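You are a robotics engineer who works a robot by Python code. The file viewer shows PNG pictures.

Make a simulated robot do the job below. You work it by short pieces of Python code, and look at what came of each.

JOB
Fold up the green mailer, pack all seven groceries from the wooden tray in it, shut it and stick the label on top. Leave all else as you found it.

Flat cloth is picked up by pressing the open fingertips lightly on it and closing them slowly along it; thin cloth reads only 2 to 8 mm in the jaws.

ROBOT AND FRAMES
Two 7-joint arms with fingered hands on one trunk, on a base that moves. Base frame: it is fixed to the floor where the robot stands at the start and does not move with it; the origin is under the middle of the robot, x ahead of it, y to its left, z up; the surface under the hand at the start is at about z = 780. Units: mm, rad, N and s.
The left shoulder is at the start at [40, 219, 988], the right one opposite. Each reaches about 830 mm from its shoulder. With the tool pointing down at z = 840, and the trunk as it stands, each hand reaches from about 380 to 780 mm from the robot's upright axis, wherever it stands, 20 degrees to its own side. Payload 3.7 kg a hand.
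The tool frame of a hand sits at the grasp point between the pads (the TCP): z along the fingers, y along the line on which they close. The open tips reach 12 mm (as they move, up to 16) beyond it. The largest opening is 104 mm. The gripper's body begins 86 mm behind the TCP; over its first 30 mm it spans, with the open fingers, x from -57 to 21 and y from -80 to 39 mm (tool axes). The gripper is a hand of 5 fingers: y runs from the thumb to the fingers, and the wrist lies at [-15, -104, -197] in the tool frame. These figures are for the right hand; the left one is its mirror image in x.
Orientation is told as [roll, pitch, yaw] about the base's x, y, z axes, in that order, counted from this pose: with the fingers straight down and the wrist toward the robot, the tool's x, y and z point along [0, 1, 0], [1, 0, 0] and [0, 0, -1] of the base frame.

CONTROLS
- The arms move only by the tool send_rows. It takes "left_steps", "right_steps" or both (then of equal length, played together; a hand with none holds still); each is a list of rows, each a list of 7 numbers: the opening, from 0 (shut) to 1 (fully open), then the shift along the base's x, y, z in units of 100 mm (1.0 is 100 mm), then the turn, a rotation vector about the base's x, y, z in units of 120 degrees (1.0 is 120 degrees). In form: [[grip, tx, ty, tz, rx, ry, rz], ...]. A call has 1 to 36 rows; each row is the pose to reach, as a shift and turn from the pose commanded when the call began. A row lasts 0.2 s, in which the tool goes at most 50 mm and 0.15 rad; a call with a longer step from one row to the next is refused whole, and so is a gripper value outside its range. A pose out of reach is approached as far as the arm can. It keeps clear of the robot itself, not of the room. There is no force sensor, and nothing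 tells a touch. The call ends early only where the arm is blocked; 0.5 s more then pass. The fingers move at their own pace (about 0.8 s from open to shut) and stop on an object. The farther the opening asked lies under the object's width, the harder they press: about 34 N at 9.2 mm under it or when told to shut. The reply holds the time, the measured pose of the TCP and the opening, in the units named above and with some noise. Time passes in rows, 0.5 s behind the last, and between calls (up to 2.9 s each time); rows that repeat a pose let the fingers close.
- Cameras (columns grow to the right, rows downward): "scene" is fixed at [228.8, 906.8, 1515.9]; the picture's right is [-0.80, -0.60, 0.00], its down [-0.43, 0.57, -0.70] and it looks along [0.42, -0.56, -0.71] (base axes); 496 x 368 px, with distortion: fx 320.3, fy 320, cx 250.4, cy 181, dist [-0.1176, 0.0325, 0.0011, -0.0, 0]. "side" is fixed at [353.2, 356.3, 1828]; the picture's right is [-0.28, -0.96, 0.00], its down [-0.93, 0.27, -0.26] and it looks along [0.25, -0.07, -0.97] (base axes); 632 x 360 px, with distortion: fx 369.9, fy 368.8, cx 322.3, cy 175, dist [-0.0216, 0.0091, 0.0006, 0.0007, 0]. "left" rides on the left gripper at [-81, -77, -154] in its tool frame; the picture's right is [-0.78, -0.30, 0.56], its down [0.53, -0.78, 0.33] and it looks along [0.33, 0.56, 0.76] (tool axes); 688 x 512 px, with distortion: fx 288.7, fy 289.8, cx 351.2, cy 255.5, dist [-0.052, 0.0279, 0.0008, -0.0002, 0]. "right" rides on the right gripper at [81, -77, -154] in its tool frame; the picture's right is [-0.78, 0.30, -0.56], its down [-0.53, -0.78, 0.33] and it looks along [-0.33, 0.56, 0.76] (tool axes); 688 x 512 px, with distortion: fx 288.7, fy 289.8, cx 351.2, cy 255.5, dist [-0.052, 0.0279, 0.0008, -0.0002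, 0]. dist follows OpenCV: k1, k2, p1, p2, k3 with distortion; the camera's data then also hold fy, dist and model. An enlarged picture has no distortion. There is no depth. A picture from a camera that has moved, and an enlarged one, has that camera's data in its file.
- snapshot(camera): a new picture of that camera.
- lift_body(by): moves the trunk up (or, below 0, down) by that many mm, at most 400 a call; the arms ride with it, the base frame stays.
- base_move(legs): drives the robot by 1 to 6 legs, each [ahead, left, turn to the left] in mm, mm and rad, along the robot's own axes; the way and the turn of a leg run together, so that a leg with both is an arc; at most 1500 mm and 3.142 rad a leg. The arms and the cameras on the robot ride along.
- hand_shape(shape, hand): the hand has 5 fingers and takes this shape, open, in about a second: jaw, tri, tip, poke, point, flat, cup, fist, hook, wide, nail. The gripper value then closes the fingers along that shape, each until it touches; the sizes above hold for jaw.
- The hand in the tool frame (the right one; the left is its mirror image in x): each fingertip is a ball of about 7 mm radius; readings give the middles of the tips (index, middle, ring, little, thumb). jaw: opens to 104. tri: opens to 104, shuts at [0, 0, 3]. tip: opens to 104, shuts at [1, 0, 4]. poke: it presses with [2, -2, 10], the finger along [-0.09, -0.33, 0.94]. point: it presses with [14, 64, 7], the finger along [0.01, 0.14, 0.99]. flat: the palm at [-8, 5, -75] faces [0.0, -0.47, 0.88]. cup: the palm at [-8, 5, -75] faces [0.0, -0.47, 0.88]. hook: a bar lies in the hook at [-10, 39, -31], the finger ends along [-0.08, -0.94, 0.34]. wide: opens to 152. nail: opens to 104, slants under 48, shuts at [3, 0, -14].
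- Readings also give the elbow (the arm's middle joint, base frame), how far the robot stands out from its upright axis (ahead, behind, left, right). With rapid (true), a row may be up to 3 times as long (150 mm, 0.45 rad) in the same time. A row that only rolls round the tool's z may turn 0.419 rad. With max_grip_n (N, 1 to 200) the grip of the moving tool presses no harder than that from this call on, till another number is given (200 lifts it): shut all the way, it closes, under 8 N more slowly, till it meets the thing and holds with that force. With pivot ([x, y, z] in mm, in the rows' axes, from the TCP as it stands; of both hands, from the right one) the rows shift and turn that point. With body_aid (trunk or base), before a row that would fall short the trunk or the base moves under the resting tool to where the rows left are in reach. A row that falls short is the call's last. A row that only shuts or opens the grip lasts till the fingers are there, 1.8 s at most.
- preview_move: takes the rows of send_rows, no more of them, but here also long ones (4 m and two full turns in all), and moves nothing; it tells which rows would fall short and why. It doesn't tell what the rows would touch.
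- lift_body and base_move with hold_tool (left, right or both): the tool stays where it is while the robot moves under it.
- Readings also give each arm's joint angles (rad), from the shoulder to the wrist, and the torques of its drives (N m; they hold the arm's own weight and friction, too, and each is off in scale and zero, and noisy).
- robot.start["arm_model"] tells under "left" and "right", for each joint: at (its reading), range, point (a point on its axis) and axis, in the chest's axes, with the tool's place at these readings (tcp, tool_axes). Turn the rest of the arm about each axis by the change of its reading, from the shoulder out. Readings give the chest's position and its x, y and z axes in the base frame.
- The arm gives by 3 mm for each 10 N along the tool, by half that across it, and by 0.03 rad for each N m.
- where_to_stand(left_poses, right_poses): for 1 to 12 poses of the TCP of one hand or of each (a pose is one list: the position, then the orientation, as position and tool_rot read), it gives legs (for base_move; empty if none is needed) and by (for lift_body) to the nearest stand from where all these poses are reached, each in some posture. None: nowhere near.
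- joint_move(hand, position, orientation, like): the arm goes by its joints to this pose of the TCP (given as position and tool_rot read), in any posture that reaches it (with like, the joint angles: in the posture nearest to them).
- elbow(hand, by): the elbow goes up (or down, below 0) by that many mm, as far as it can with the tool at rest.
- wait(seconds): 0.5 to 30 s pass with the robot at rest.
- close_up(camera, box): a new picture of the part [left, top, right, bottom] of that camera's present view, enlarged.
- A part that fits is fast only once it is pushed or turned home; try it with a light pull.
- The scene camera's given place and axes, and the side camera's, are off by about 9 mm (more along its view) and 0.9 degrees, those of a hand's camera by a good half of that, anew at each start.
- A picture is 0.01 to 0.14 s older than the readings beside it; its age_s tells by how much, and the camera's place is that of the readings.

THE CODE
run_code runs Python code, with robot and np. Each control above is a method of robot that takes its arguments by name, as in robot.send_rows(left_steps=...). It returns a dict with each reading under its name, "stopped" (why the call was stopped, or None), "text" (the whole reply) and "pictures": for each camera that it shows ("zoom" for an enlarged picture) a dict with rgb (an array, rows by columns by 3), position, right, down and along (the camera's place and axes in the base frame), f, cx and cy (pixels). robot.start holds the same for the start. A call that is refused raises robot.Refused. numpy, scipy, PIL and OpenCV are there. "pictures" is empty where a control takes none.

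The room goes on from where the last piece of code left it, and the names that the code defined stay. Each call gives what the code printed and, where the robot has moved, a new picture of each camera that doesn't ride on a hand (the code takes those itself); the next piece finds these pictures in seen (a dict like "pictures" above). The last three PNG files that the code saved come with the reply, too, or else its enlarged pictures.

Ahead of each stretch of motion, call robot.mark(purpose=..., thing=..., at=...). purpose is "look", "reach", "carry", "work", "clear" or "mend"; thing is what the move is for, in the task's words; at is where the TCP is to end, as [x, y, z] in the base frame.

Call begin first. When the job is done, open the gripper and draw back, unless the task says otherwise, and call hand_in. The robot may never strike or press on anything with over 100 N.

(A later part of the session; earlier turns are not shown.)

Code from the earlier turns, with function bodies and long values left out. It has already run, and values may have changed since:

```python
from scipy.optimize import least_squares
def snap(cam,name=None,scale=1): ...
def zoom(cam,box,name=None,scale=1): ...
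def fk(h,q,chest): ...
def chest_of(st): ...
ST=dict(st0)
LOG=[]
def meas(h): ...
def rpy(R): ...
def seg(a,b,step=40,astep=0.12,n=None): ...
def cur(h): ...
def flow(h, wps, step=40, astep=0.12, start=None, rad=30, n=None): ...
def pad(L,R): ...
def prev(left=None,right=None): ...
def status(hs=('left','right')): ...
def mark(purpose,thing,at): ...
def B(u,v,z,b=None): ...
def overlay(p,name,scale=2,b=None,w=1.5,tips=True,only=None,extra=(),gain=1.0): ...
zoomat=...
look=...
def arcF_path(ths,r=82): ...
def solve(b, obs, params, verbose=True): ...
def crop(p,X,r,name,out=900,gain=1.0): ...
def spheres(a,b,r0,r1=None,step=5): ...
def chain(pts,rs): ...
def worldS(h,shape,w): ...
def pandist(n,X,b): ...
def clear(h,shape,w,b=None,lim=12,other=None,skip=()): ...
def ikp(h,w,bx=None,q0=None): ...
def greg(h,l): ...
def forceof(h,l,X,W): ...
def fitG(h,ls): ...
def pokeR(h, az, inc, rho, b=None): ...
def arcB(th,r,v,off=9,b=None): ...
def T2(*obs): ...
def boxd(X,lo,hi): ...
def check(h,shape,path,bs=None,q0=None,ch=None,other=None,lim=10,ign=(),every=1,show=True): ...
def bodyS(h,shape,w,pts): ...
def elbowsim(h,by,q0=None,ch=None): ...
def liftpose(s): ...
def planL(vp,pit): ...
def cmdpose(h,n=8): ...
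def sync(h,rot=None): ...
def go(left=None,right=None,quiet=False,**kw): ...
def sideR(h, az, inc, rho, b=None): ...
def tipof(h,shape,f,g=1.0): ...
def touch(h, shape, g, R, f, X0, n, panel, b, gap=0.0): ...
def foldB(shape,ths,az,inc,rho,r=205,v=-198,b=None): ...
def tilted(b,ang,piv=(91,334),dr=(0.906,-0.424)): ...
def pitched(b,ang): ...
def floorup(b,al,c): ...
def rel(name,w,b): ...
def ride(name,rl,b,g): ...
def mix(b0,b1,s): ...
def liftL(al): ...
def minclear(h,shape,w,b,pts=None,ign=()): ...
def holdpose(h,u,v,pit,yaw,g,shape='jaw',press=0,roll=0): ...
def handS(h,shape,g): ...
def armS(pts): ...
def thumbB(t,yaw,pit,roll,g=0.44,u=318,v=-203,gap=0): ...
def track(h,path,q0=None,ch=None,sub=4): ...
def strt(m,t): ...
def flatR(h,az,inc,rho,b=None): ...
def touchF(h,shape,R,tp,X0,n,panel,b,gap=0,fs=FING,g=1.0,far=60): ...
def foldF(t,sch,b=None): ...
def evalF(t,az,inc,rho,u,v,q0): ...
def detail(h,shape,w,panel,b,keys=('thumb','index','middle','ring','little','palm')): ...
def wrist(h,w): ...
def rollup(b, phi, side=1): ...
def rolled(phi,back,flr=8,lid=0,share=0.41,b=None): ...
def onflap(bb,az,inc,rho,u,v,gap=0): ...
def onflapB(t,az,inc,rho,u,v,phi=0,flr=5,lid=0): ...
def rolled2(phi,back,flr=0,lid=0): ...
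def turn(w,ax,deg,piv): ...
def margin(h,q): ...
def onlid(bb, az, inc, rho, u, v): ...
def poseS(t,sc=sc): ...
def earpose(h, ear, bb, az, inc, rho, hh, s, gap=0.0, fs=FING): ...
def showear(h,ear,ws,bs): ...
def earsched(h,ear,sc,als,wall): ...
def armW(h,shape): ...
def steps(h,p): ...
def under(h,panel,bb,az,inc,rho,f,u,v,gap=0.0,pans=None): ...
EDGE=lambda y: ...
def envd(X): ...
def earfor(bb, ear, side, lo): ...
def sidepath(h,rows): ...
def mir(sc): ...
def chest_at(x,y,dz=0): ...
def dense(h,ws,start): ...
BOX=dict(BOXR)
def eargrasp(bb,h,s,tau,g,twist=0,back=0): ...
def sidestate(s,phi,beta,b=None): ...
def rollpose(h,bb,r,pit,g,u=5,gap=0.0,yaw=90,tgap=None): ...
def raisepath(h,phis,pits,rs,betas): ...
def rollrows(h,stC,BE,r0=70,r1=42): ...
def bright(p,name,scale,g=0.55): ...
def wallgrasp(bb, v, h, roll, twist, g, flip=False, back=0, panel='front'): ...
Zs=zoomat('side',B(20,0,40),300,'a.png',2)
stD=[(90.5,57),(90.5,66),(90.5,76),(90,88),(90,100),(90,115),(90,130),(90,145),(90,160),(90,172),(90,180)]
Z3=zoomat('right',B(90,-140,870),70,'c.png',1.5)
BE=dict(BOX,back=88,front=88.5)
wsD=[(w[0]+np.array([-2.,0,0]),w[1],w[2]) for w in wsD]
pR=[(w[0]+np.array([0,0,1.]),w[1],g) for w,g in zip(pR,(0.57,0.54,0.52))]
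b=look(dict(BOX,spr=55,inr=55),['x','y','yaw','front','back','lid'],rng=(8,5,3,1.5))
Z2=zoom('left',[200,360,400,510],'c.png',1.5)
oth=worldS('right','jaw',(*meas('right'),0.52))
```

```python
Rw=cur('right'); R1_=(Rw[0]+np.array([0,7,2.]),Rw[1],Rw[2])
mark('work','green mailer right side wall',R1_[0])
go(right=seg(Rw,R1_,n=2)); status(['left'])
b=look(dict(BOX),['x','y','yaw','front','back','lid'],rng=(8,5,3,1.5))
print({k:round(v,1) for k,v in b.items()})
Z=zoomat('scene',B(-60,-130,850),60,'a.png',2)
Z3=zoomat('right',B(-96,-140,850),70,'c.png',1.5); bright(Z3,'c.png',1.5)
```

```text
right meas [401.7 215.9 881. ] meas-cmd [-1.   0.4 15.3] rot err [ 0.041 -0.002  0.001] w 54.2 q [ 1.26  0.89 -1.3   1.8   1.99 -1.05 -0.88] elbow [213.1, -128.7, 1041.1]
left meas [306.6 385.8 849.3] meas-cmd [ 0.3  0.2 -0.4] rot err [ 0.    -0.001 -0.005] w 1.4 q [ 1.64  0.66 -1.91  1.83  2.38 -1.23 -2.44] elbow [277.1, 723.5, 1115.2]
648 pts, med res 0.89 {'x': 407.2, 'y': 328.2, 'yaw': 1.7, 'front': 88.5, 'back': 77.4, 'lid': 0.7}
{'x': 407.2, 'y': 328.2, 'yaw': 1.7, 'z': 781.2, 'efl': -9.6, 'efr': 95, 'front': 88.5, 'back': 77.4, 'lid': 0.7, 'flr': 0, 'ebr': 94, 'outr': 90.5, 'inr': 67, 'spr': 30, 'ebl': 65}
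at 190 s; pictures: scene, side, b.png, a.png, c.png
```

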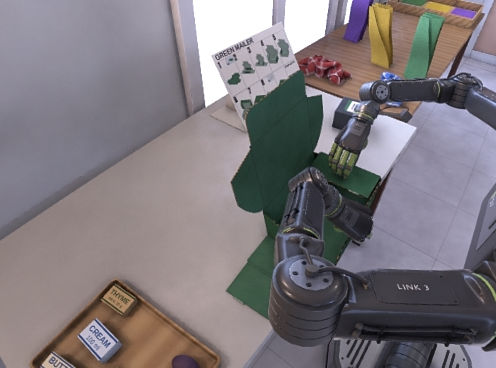

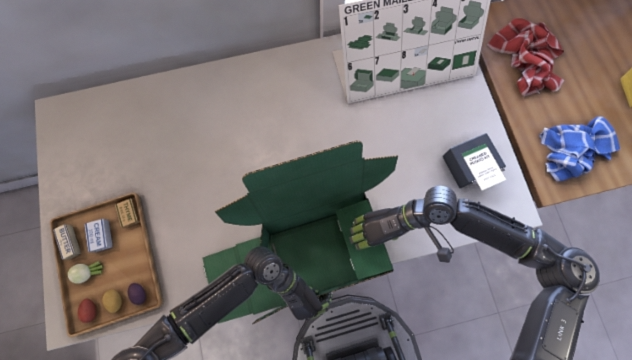

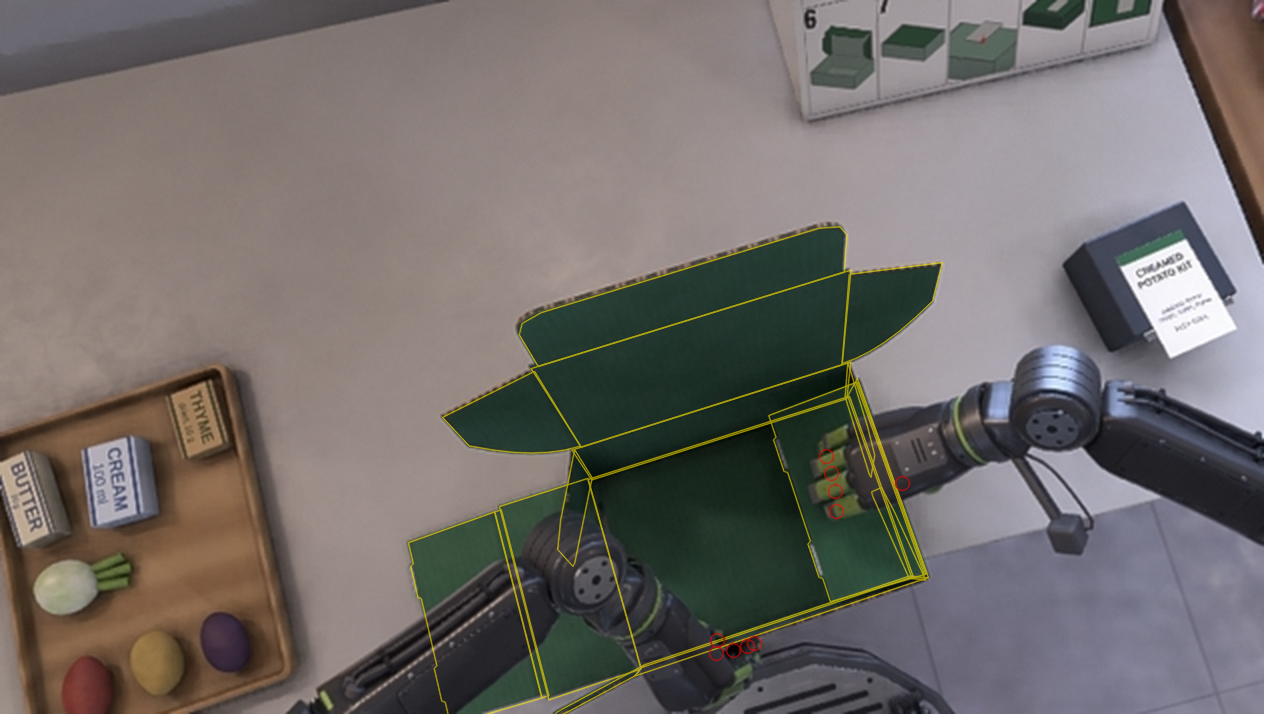

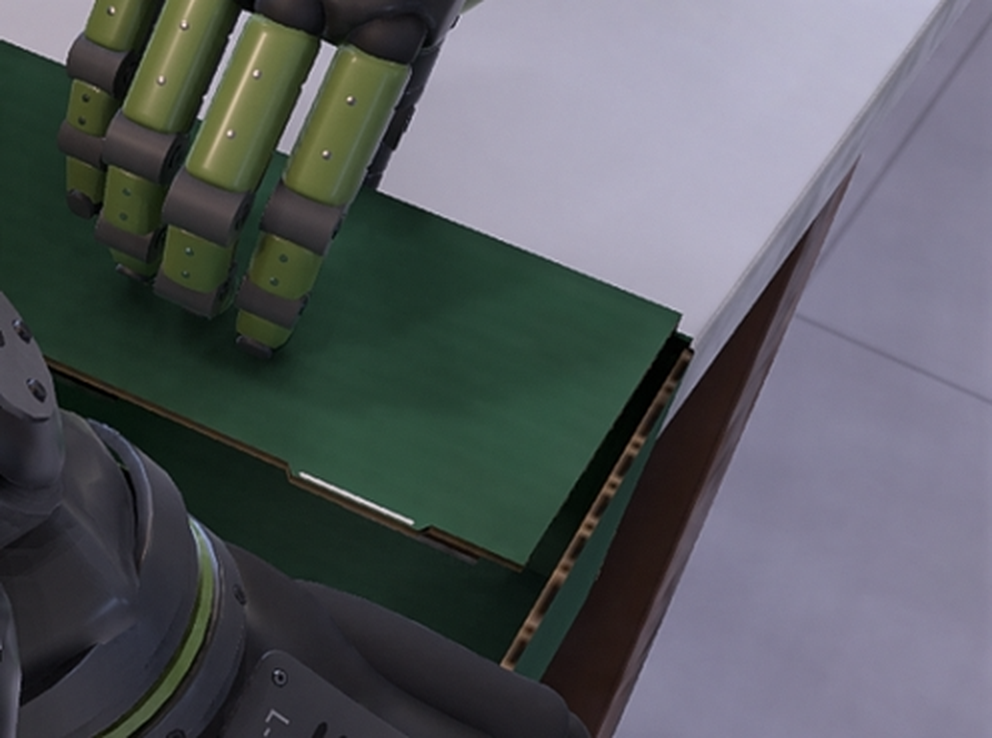

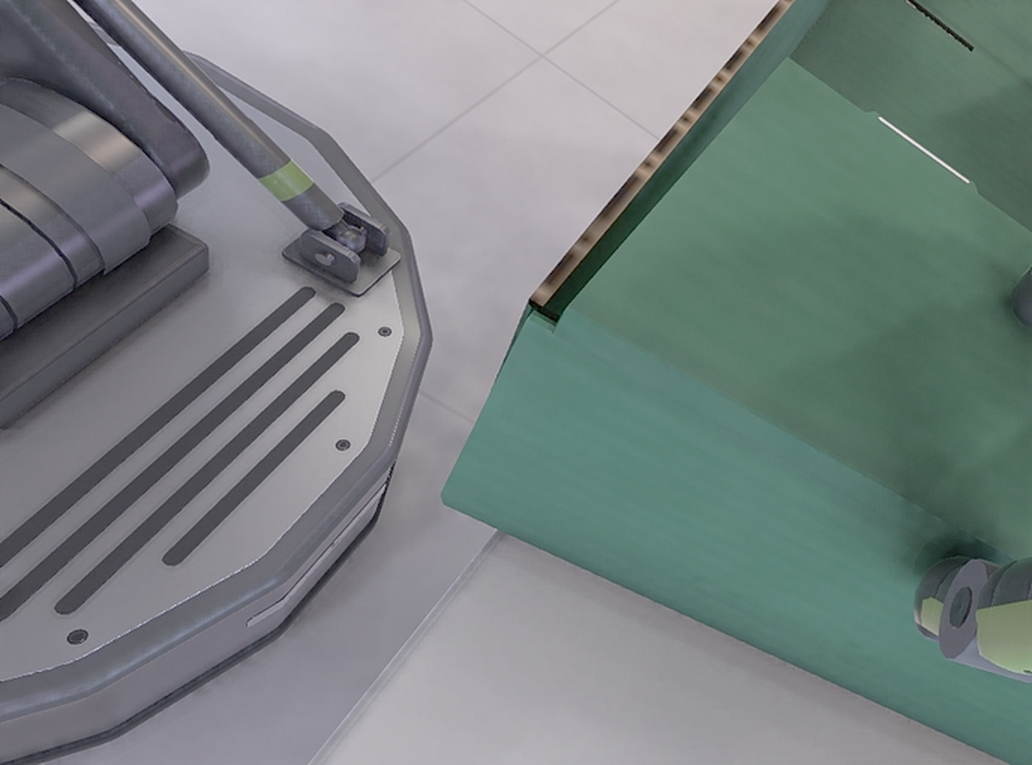

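```python
Rw=cur('right'); R1_=(Rw[0]+np.array([0,2,0.]),Rw[1],Rw[2]); Lw=cur('left')
mark('clear','green mailer front wall',Lw[0])
go(left=[Lw,(Lw[0],Lw[1],0.2),(Lw[0]+np.array([0,0,3.]),Lw[1],0.4)],right=[R1_]*3)
b=look(dict(BOX),['x','y','yaw','front','back','lid'],rng=(8,5,3,1.5))
print({k:round(v,1) for k,v in b.items()})
Z=zoomat('scene',B(-60,-130,850),60,'a.png',2)
Z3=zoomat('right',B(-96,-140,850),70,'c.png',1.5); bright(Z3,'c.png',1.5)
```

```text
left meas [306.7 387.1 853.2] meas-cmd [0.4 1.5 0.5] rot err [-0.002  0.    -0.001] w 39.1 q [ 1.65  0.66 -1.9   1.83  2.39 -1.23 -2.43] elbow [276.3, 724.0, 1117.6]
right meas [402.1 216.7 881.6] meas-cmd [-0.6 -0.8 15.9] rot err [ 0.039 -0.002 -0.001] w 54.2 q [ 1.26  0.89 -1.3   1.8   1.98 -1.05 -0.87] elbow [220.4, -127.3, 1041.9]
674 pts, med res 0.75 {'x': 407.1, 'y': 327.8, 'yaw': 1.7, 'front': 88.6, 'back': 77.3, 'lid': 0.8}
{'x': 407.1, 'y': 327.8, 'yaw': 1.7, 'z': 781.2, 'efl': -9.6, 'efr': 95, 'front': 88.6, 'back': 77.3, 'lid': 0.8, 'flr': 0, 'ebr': 94, 'outr': 90.5, 'inr': 67, 'spr': 30, 'ebl': 65}
at 193 s; pictures: scene, side, b.png, a.png, c.png
```

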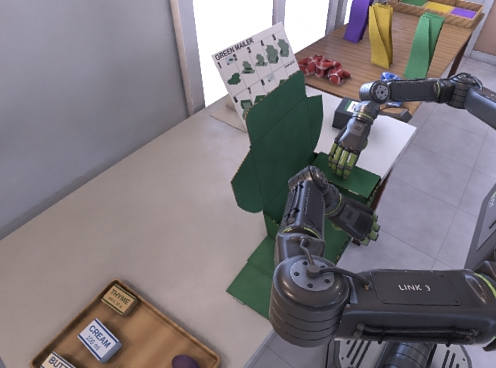

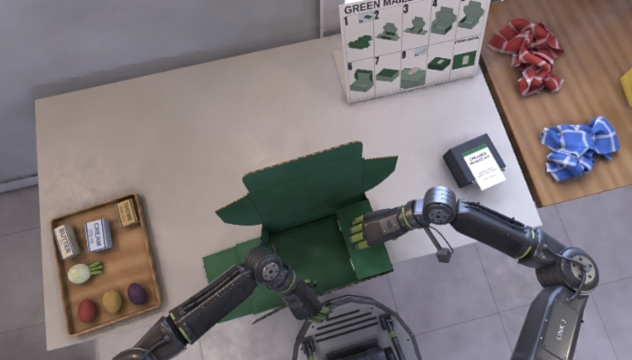

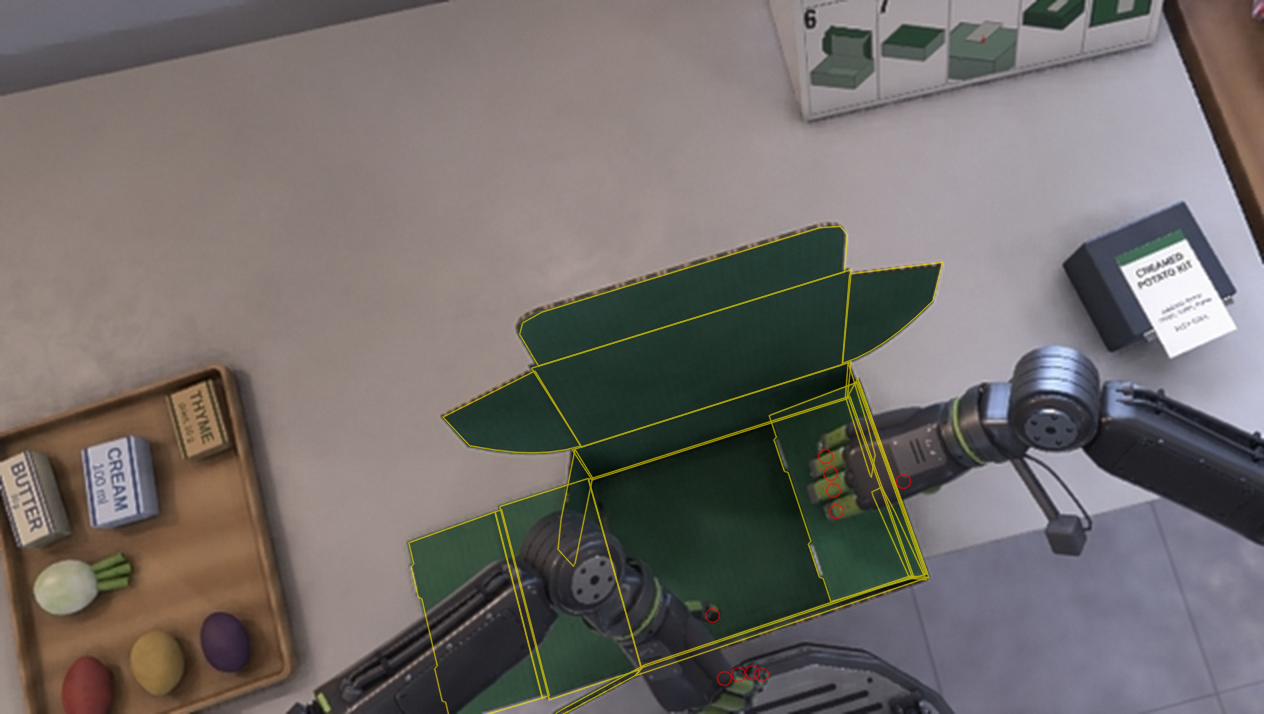

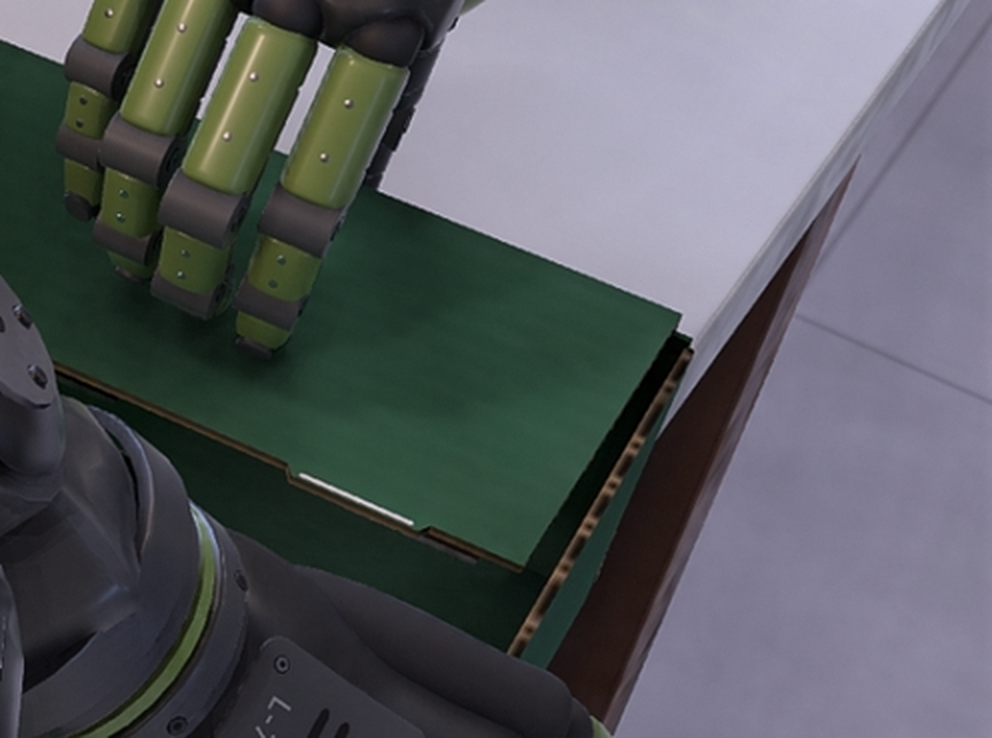

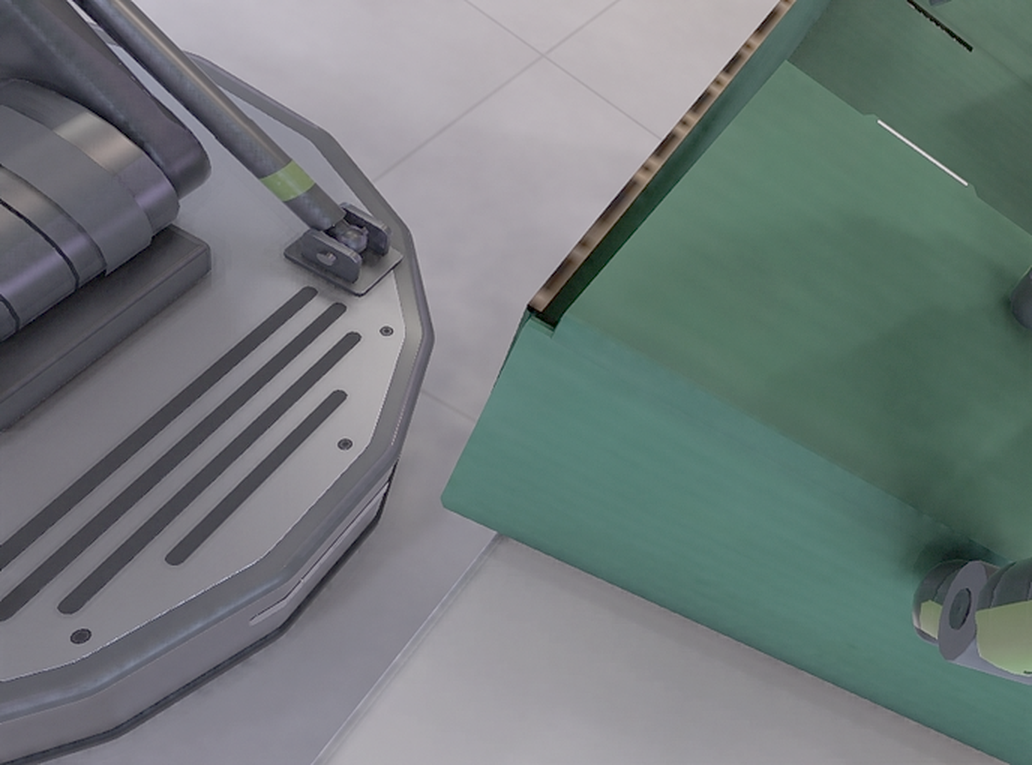

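```python
BOX.update(b); BOX['ebl']=67
Lw=cur('left'); wg=eargrasp(BOX,58,68,24,0.5)
w1=(Lw[0]-50*Lw[1][:,2]+np.array([0,0,5]),Lw[1],0.45); w2=(wg[0]-62*wg[1][:,2],wg[1],0.5)
mid=seg(w1,w2,n=2)[0]; mid=(mid[0]+np.array([0,0,15]),mid[1],0.5)
pL=flow('left',[w1,mid,w2],step=35,astep=0.12)
oth=worldS('right','jaw',(*meas('right'),0.52))
tr=check('left','jaw',pL+seg(w2,wg,15),BOX,other=oth); steps('left',pL)
prev(left=pL+seg(w2,wg,15))
```

```text
left 18 rows; maxerr 0.0 margin [1.09 1.1  0.53 0.65 0.33 0.68 0.57] elbow z min 1127 end q [ 1.74  0.86 -2.04  1.55  2.51 -0.97 -1.74] 
    []
steps [20, 33, 18, 16, 16, 16, 16, 15, 15, 15, 15, 15, 6] [0.0, 0.04, 0.12, 0.12, 0.12, 0.12, 0.12, 0.12, 0.12, 0.12, 0.12, 0.12, 0.05]
every row is in reach
at 193 s; pictures: scene, side
```

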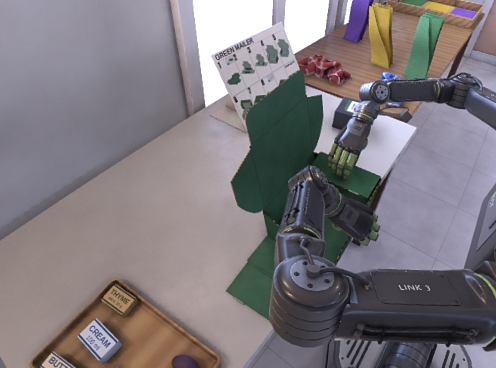

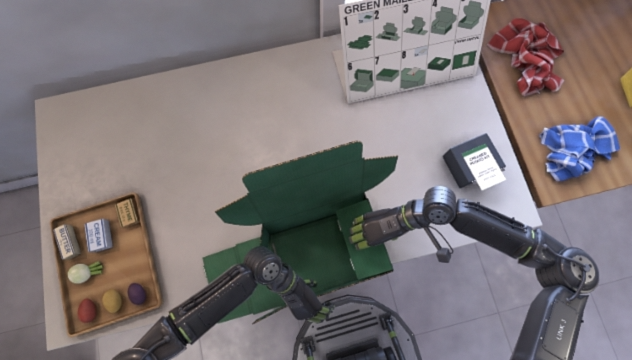

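```python
mark('reach','green mailer left back ear',wg[0])
go(left=pL)
Zl=snap('left'); overlay(Zl,'c.png',1.6,b=BOX)
Zs=zoomat('side',B(20,0,40),300); overlay(Zs,'a.png',2,b=BOX)
```

```text
left meas [440.4 505.7 915. ] meas-cmd [0.9 0.3 0.2] rot err [-0.006 -0.002  0.003] w 50.3 q [ 1.85  0.93 -1.98  1.62  2.48 -1.07 -1.61] elbow [215.0, 787.8, 1150.4]
at 196 s; pictures: scene, side, c.png, a.png
```

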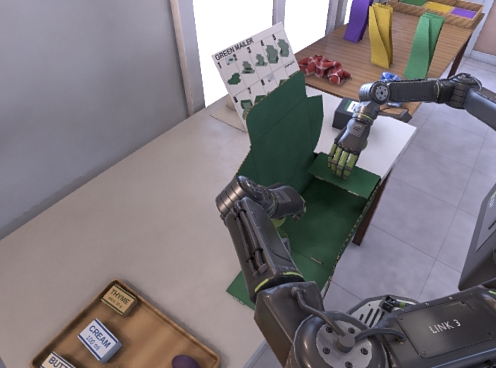

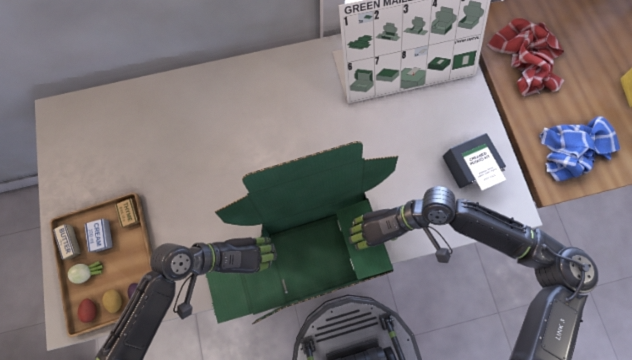

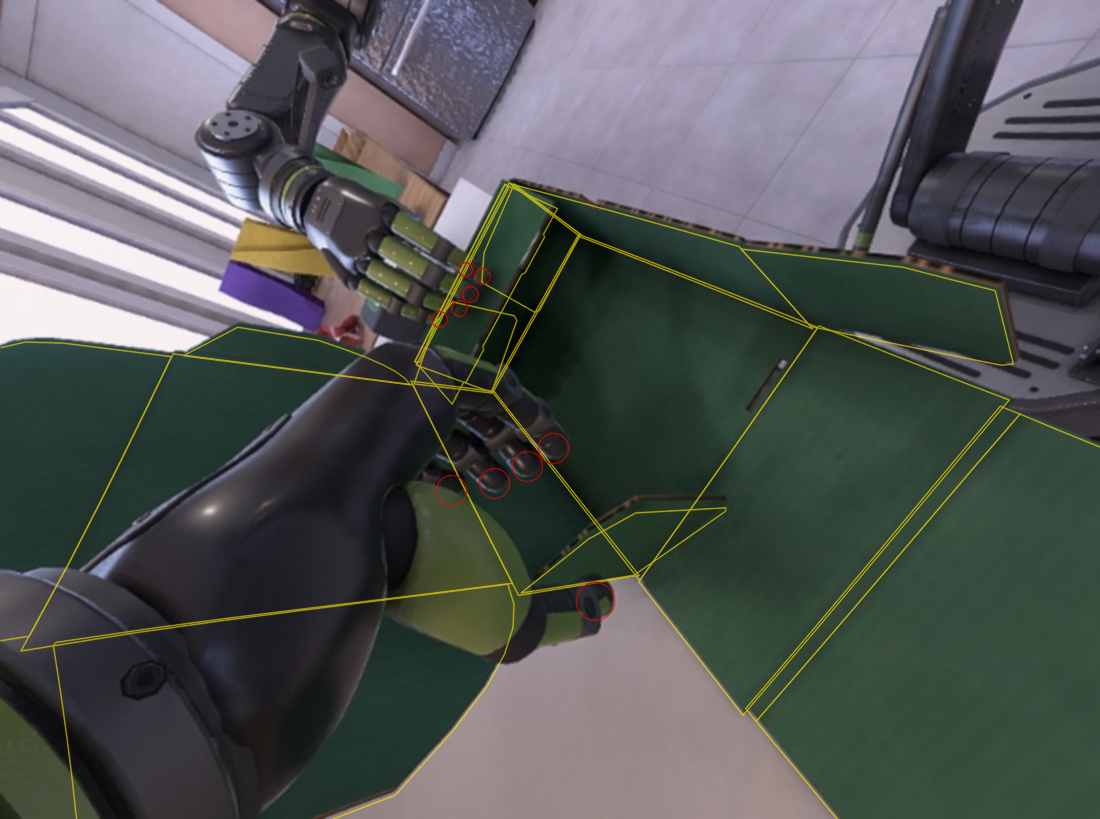

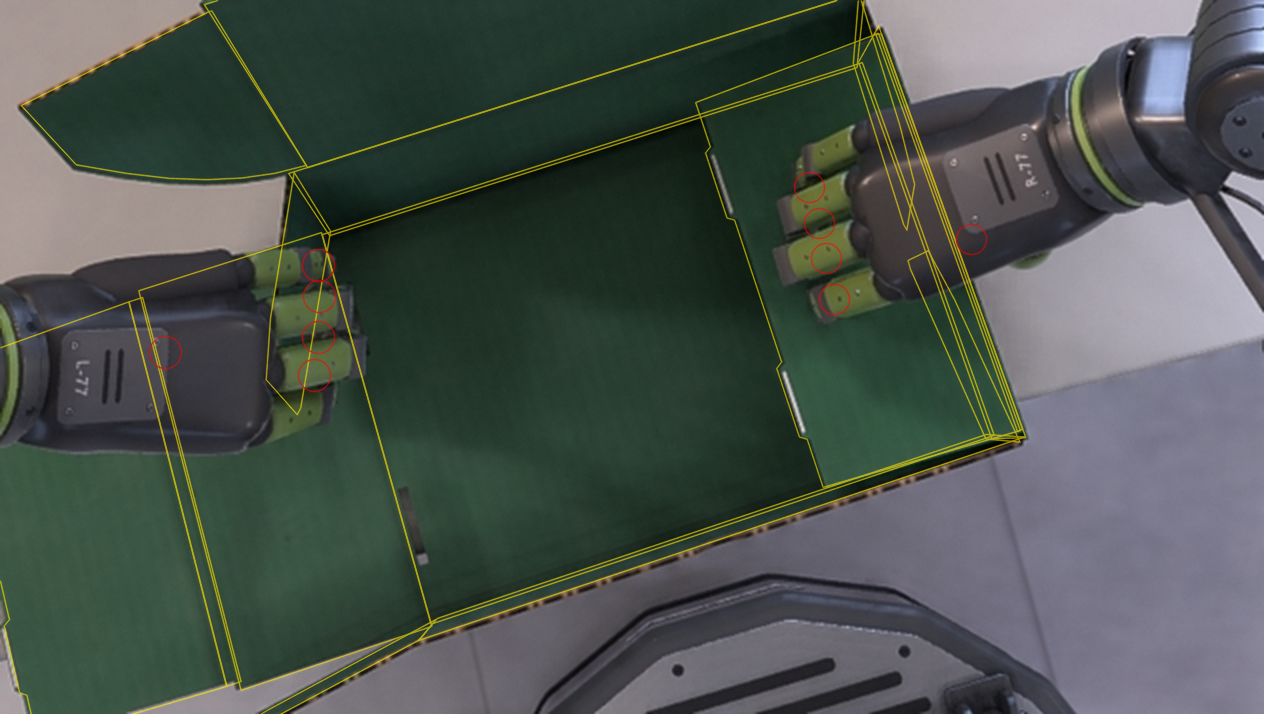

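```python
try:
    print(forceof('right'),forceof('left'))
except Exception as e: print(e)
```

```text
forceof() missing 3 required positional arguments: 'l', 'X', and 'W'
at 196 s; pictures: none, as the robot has not moved
```

```python
def greg2(h,l):
    q=l[h+'_joint angles']; p,R,pts,axs=fk(h,q,chest_of(l)); g=np.array([0,0,9.81])
    ms=[(pts[2],2),(pts[3],3),(pts[5],5),(0.5*(pts[3]+pts[5]),4),(pts[6],7),(p,7),(p+R[:,0]*100,7),(p+R[:,1]*100,7),(p+R[:,2]*100,7)]
    return np.array([[axs[j]@np.cross((c-pts[j])/1000,g) if j<n else 0 for c,n in ms] for j in range(7)])
GM={}
sig=np.array([.6,.6,.4,.4,.15,.15,.08])
for h in('left','right'):
    ls=[l for l in LOG if h+'_joint torques' in l and 'chest position' in l]
    A=np.array([greg2(h,l) for l in ls]); Y=np.array([l[h+'_joint torques'] for l in ls])
    def res(x): return np.r_[(((A@x[:9])*(1+x[16:23])+x[9:16]-Y)/sig).ravel(),x[:9]*0.05,x[16:23]/0.04,x[9:16]/sig*0.5]
    s=least_squares(res,np.zeros(23),loss='cauchy',f_scale=1.0); GM[h]=s.x
    r=(res(s.x)[:Y.size].reshape(-1,7))*sig; print(h,len(ls),s.x.round(2),'MAD',(1.48*np.median(np.abs(r),0)).round(2))
def force(h,X=None,l=None):
    l=l or ST; x=GM[h]; q=l[h+'_joint angles']; p,R,pts,axs=fk(h,q,chest_of(l)); X=p if X is None else X
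    d=(np.array(l[h+'_joint torques'])-x[9:16])/(1+x[16:23])-greg2(h,l)@x[:9]; Jt=np.cross(axs,(X-pts)/1000)
    F=np.linalg.lstsq(Jt/sig[:,None],d/sig,rcond=None)[0]; return F.round(1)   # force that the hand puts on the thing
for l in LOG[-7:]:
    print(round(l['time'],1),force('right',np.array(l['right_position'])+np.array([0,33,-8]),l),force('left',None,l))
```

```text
left 69 [ 1.54  1.12 -0.12  1.7   0.86  0.24  0.06  0.12 -0.11 -0.06 -0.43  0.65
  0.23  0.08 -0.02  0.01 -0.02 -0.    0.01 -0.72  0.02 -0.01  0.  ] MAD [1.32 0.59 1.7  0.88 0.43 0.29 0.1 ]
right 69 [ 2.8   1.52  1.66  0.57 -0.55 -0.03 -0.05  0.5   0.06  0.01 -0.18  0.01
  0.14  0.02 -0.15  0.05  0.02 -0.01 -0.01  0.    0.01 -0.01  0.  ] MAD [0.76 0.59 0.48 0.46 0.13 0.17 0.06]
183.2 [-0.1  0.6 -1.8] [-1.5 -0.2  0.3]
187.0 [-0.6  0.8 -1.5] [ 0.8 -1.   0.2]
188.5 [-0.   1.7 -5.9] [-0.3 -1.8  2.9]
189.6 [  4.7   3.  -30. ] [-4.4 -2.5  5.4]
190.4 [  4.8   8.6 -29.2] [-5.4 -4.5  5.1]
192.7 [  3.5   9.6 -29.7] [-0.1  0.2  0.5]
195.7 [  2.9   9.7 -26.6] [0.7 1.8 1.2]
at 196 s; pictures: none, as the robot has not moved
```

```python
BOX['ebl']=70
wg=eargrasp(BOX,58,68,24,0.4)
pL=flow('left',[wg],step=22)+[(wg[0],wg[1],0.15),(wg[0],wg[1],0.0),(wg[0],wg[1],0.0)]
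ths=[77.3,80,84,88,90.5]
pE=[eargrasp(dict(BOX,back=t),58,68,24,0) for t in ths]
pE.append((pE[-1][0]+np.array([0,0,-7.]),pE[-1][1],0))
check('left','jaw',pL+pE,[BOX]*len(pL)+[dict(BOX,back=t) for t in ths+[90.5]],ign=('ebl',))
mark('reach','green mailer left back ear',wg[0])
go(left=pL)
print(force('left'),force('right',meas('right')[0]+np.array([0,33,-8])))
Rw=cur('right'); R1_=(Rw[0]+np.array([0,2.5,9.]),Rw[1],Rw[2])
mark('work','green mailer back wall',pE[-1][0])
go(left=pE,right=[R1_]*len(pE))
print(force('left'),force('right',meas('right')[0]+np.array([0,33,-8])))
b=look(dict(BOX,back=88,spr=45,inr=60),['x','y','yaw','front','back','lid'],rng=(12,8,5,3,1.5))
print({k:round(v,1) for k,v in b.items()})
overlay(Zl,'c.png',1.6,b=b)
```

```text
left 13 rows; maxerr 0.0 margin [1.14 1.28 0.49 0.67 0.39 0.96 1.36] elbow z min 1126 end q [ 1.75  1.   -2.08  1.84  2.24 -0.64 -1.64] 
    []
left meas [449.3 491.2 854. ] meas-cmd [ 0.5 -1.3 -0.7] rot err [-0.009  0.002 -0.002] w 8.1 q [ 1.72  0.88 -2.    1.59  2.44 -0.93 -1.64] elbow [233.8, 779.8, 1127.7]
[0.7 3.4 0.2] [  2.9   8.9 -26. ]
left meas [435.2 493.2 841. ] meas-cmd [1.8 1.2 6.6] rot err [-0.011 -0.008 -0.001] w 6.8 q [ 1.78  1.   -2.09  1.85  2.25 -0.64 -1.64] elbow [201.7, 801.2, 1127.3]
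right meas [401.5 220.3 874.6] meas-cmd [-1.2  0.3 -0.1] rot err [0.006 0.005 0.001] w 52.7 q [ 1.27  0.87 -1.31  1.8   1.95 -1.06 -0.84] elbow [223.4, -128.6, 1038.4]
[ -1.1  -0.2 -14.5] [ 0.6 -1.  -1.4]
752 pts, med res 1.05 {'x': 408.6, 'y': 337.4, 'yaw': 1.0, 'front': 82.7, 'back': 89.7, 'lid': 0.9}
{'x': 408.6, 'y': 337.4, 'yaw': 1.0, 'z': 781.2, 'efl': -9.6, 'efr': 95, 'front': 82.7, 'back': 89.7, 'lid': 0.9, 'flr': 0, 'ebr': 94, 'outr': 90.5, 'inr': 60, 'spr': 45, 'ebl': 70}
at 201 s; pictures: scene, side, a.png, b.png, c.png
```

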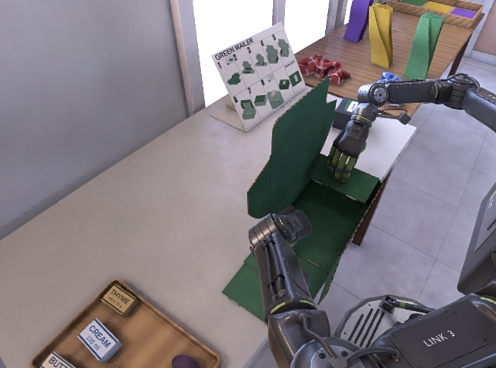

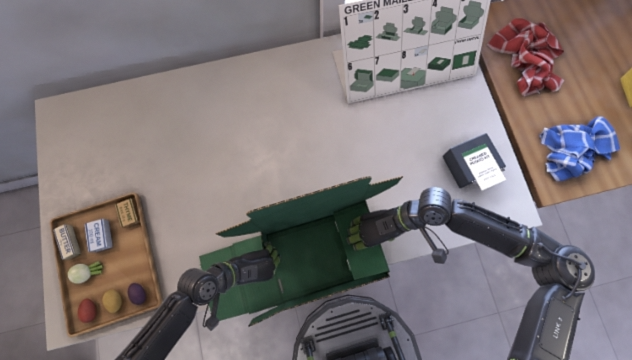

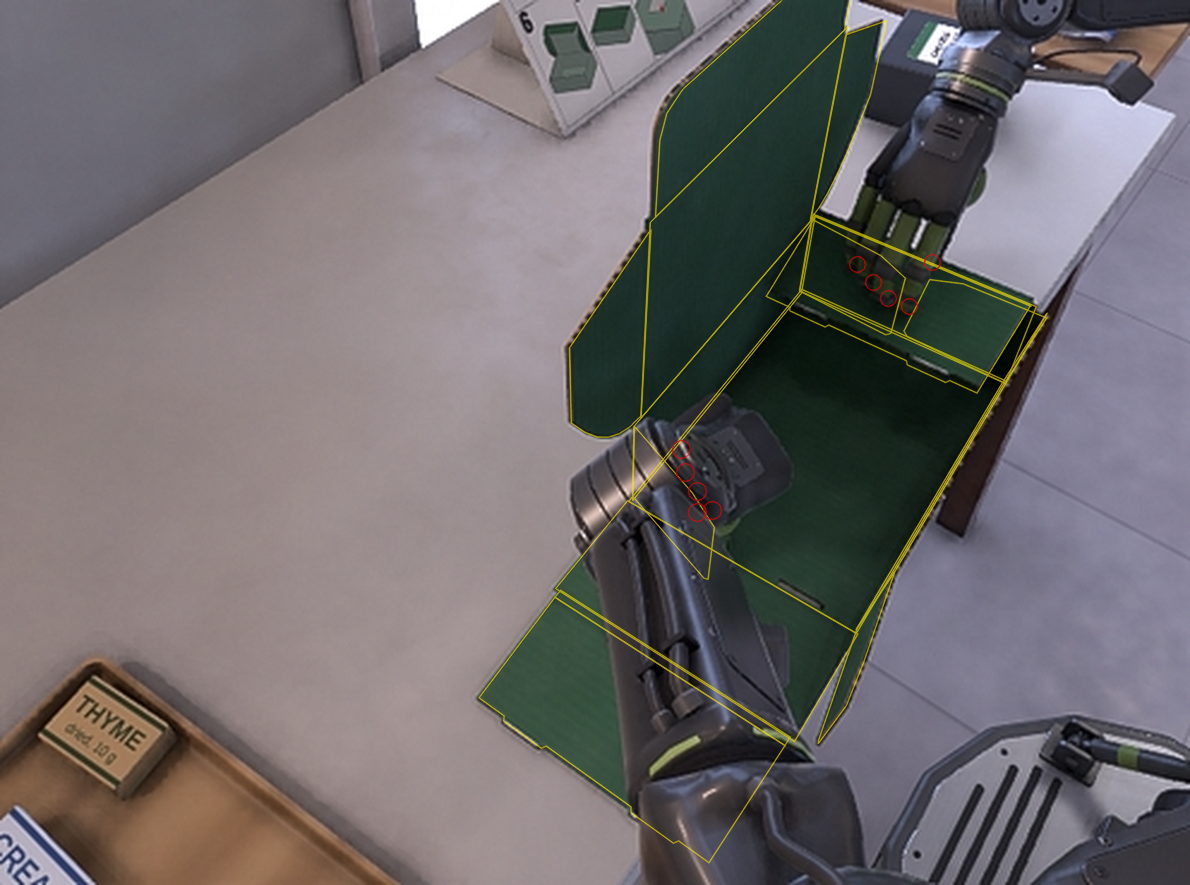

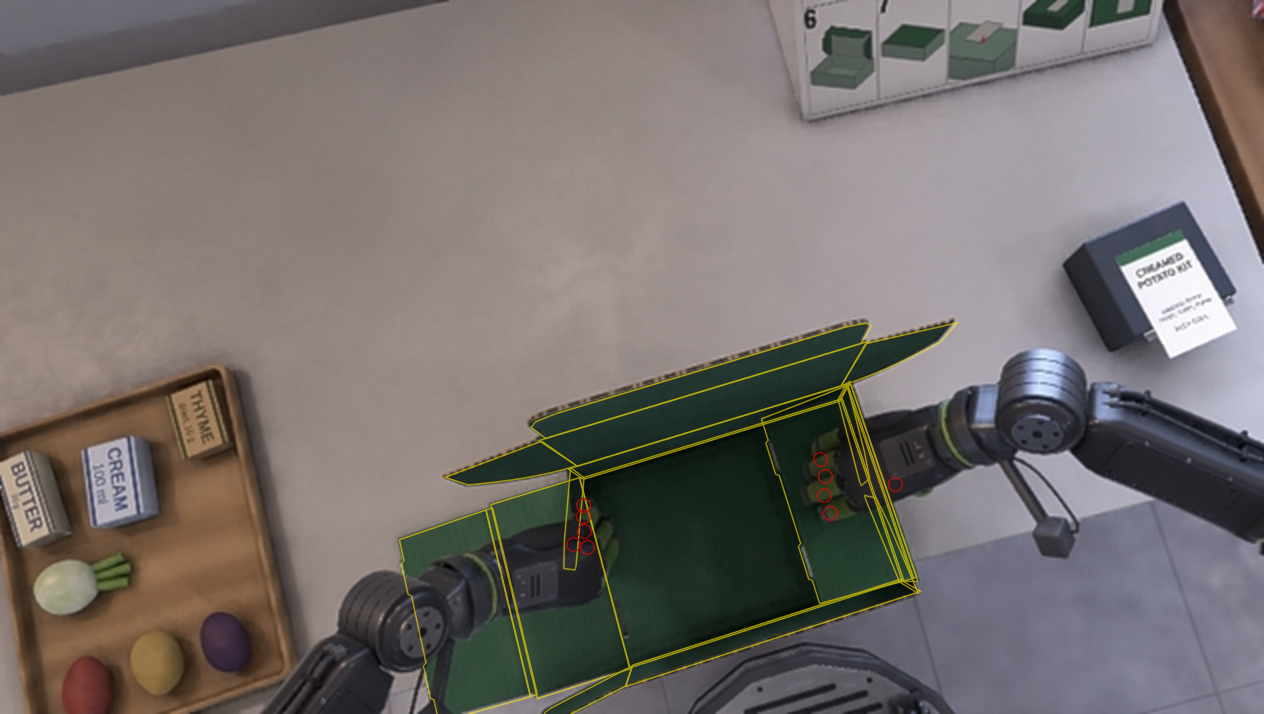

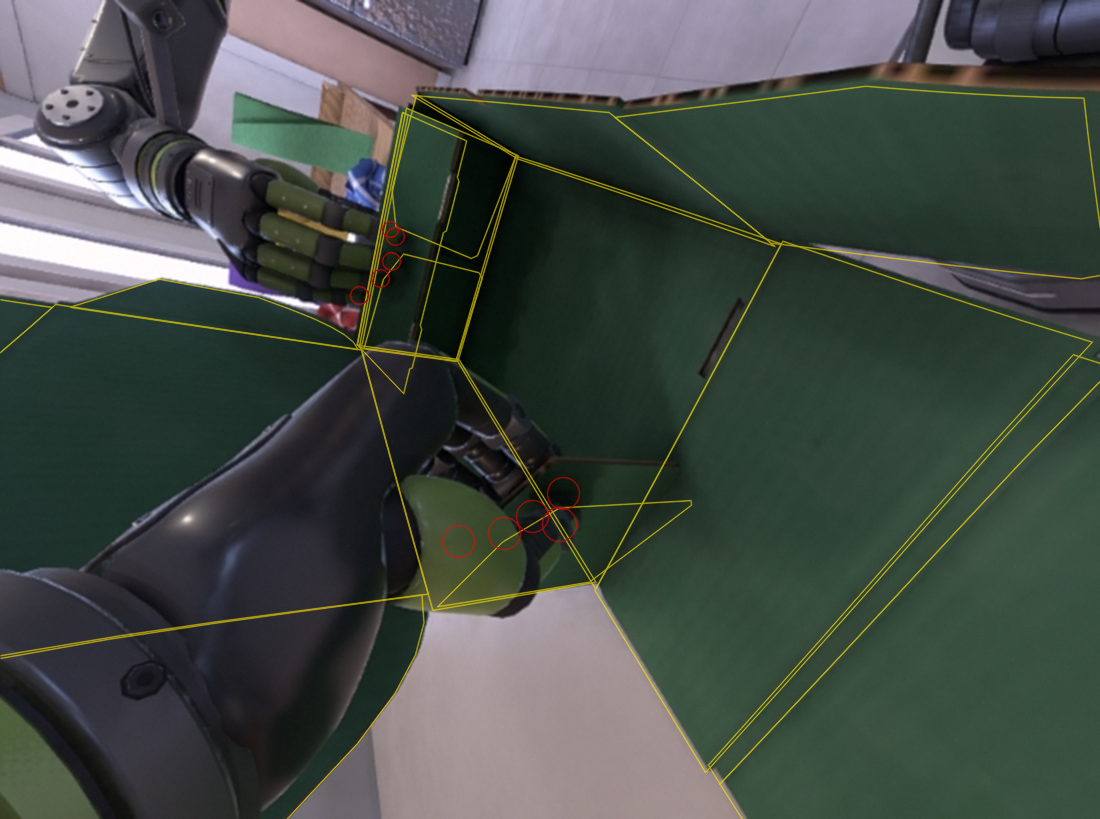

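```python
BOX.update(b); BOX.update(ebl=80,efr=92,ebr=91)
BE=dict(BOX)
stD=[(90.3,103),(90.3,115),(90.3,127),(90.3,139),(90,151),(90,163),(90,173),(90,180)]
wsD,bsD=rollrows('right',stD,BE); wsD=[(w[0]+np.array([-3.,0,0]),w[1],w[2]) for w in wsD]
print(cur('right')[0].round(1),np.degrees(rpy(cur('right')[1])).round(0),cur('right')[2])
for w,s in zip(wsD,stD): print(s,w[0].round(1),np.degrees(rpy(w[1])).round(0),round(w[2],2))
def FR_(): return force('right',meas('right')[0]+meas('right')[1]@np.array([-5,ST['right_grip_width']/2,8]))
mark('work','green mailer right inner wall',wsD[-1][0])
go(right=[wsD[1],wsD[2]]); print(FR_(),force('left'))
b=look(dict(BOX,spr=55,inr=68),['x','y','yaw','front','back','lid'],rng=(8,5,3,1.5))
print({k:round(v,1) for k,v in b.items()})
Z=zoomat('left',B(-30,-110,830),110); overlay(Z,'c.png',1.6,b=b)
```

```text
[402.7 220.  874.7] [-0. -8. 92.] 0.52
(90.3, 103) [401.6 219.5 871.3] [ -0. -11.  91.] 0.54
(90.3, 115) [401.6 218.1 862.4] [ 0. -8. 91.] 0.5
(90.3, 127) [401.7 215.6 855.1] [-0. -5. 91.] 0.45
(90.3, 139) [401.7 212.5 847.9] [ 0. -3. 91.] 0.38
(90, 151) [401.8 208.4 842.5] [ 0. -2. 91.] 0.3
(90, 163) [401.9 203.9 838.6] [ 0. -1. 91.] 0.22
(90, 173) [401.9 200.2 836.8] [ 0. -1. 91.] 0.15
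(90, 180) [402.  197.7 836.2] [ 0.  0. 91.] 0.1
right meas [401.8 215.  857.2] meas-cmd [ 0.1 -0.6  2.1] rot err [-0.005  0.003 -0.003] w 43.4 q [ 1.28  0.87 -1.37  1.81  1.88 -1.04 -0.8 ] elbow [225.9, -126.8, 1042.5]
[ 0.1  3.5 -3.7] [ -2.6  -0.3 -14.7]
669 pts, med res 1.05 {'x': 407.7, 'y': 336.7, 'yaw': 0.8, 'front': 82.6, 'back': 89.6, 'lid': 0.8}
{'x': 407.7, 'y': 336.7, 'yaw': 0.8, 'z': 781.2, 'efl': -9.6, 'efr': 92, 'front': 82.6, 'back': 89.6, 'lid': 0.8, 'flr': 0, 'ebr': 91, 'outr': 90.5, 'inr': 68, 'spr': 55, 'ebl': 80}
at 202 s; pictures: scene, side, a.png, b.png, c.png
```

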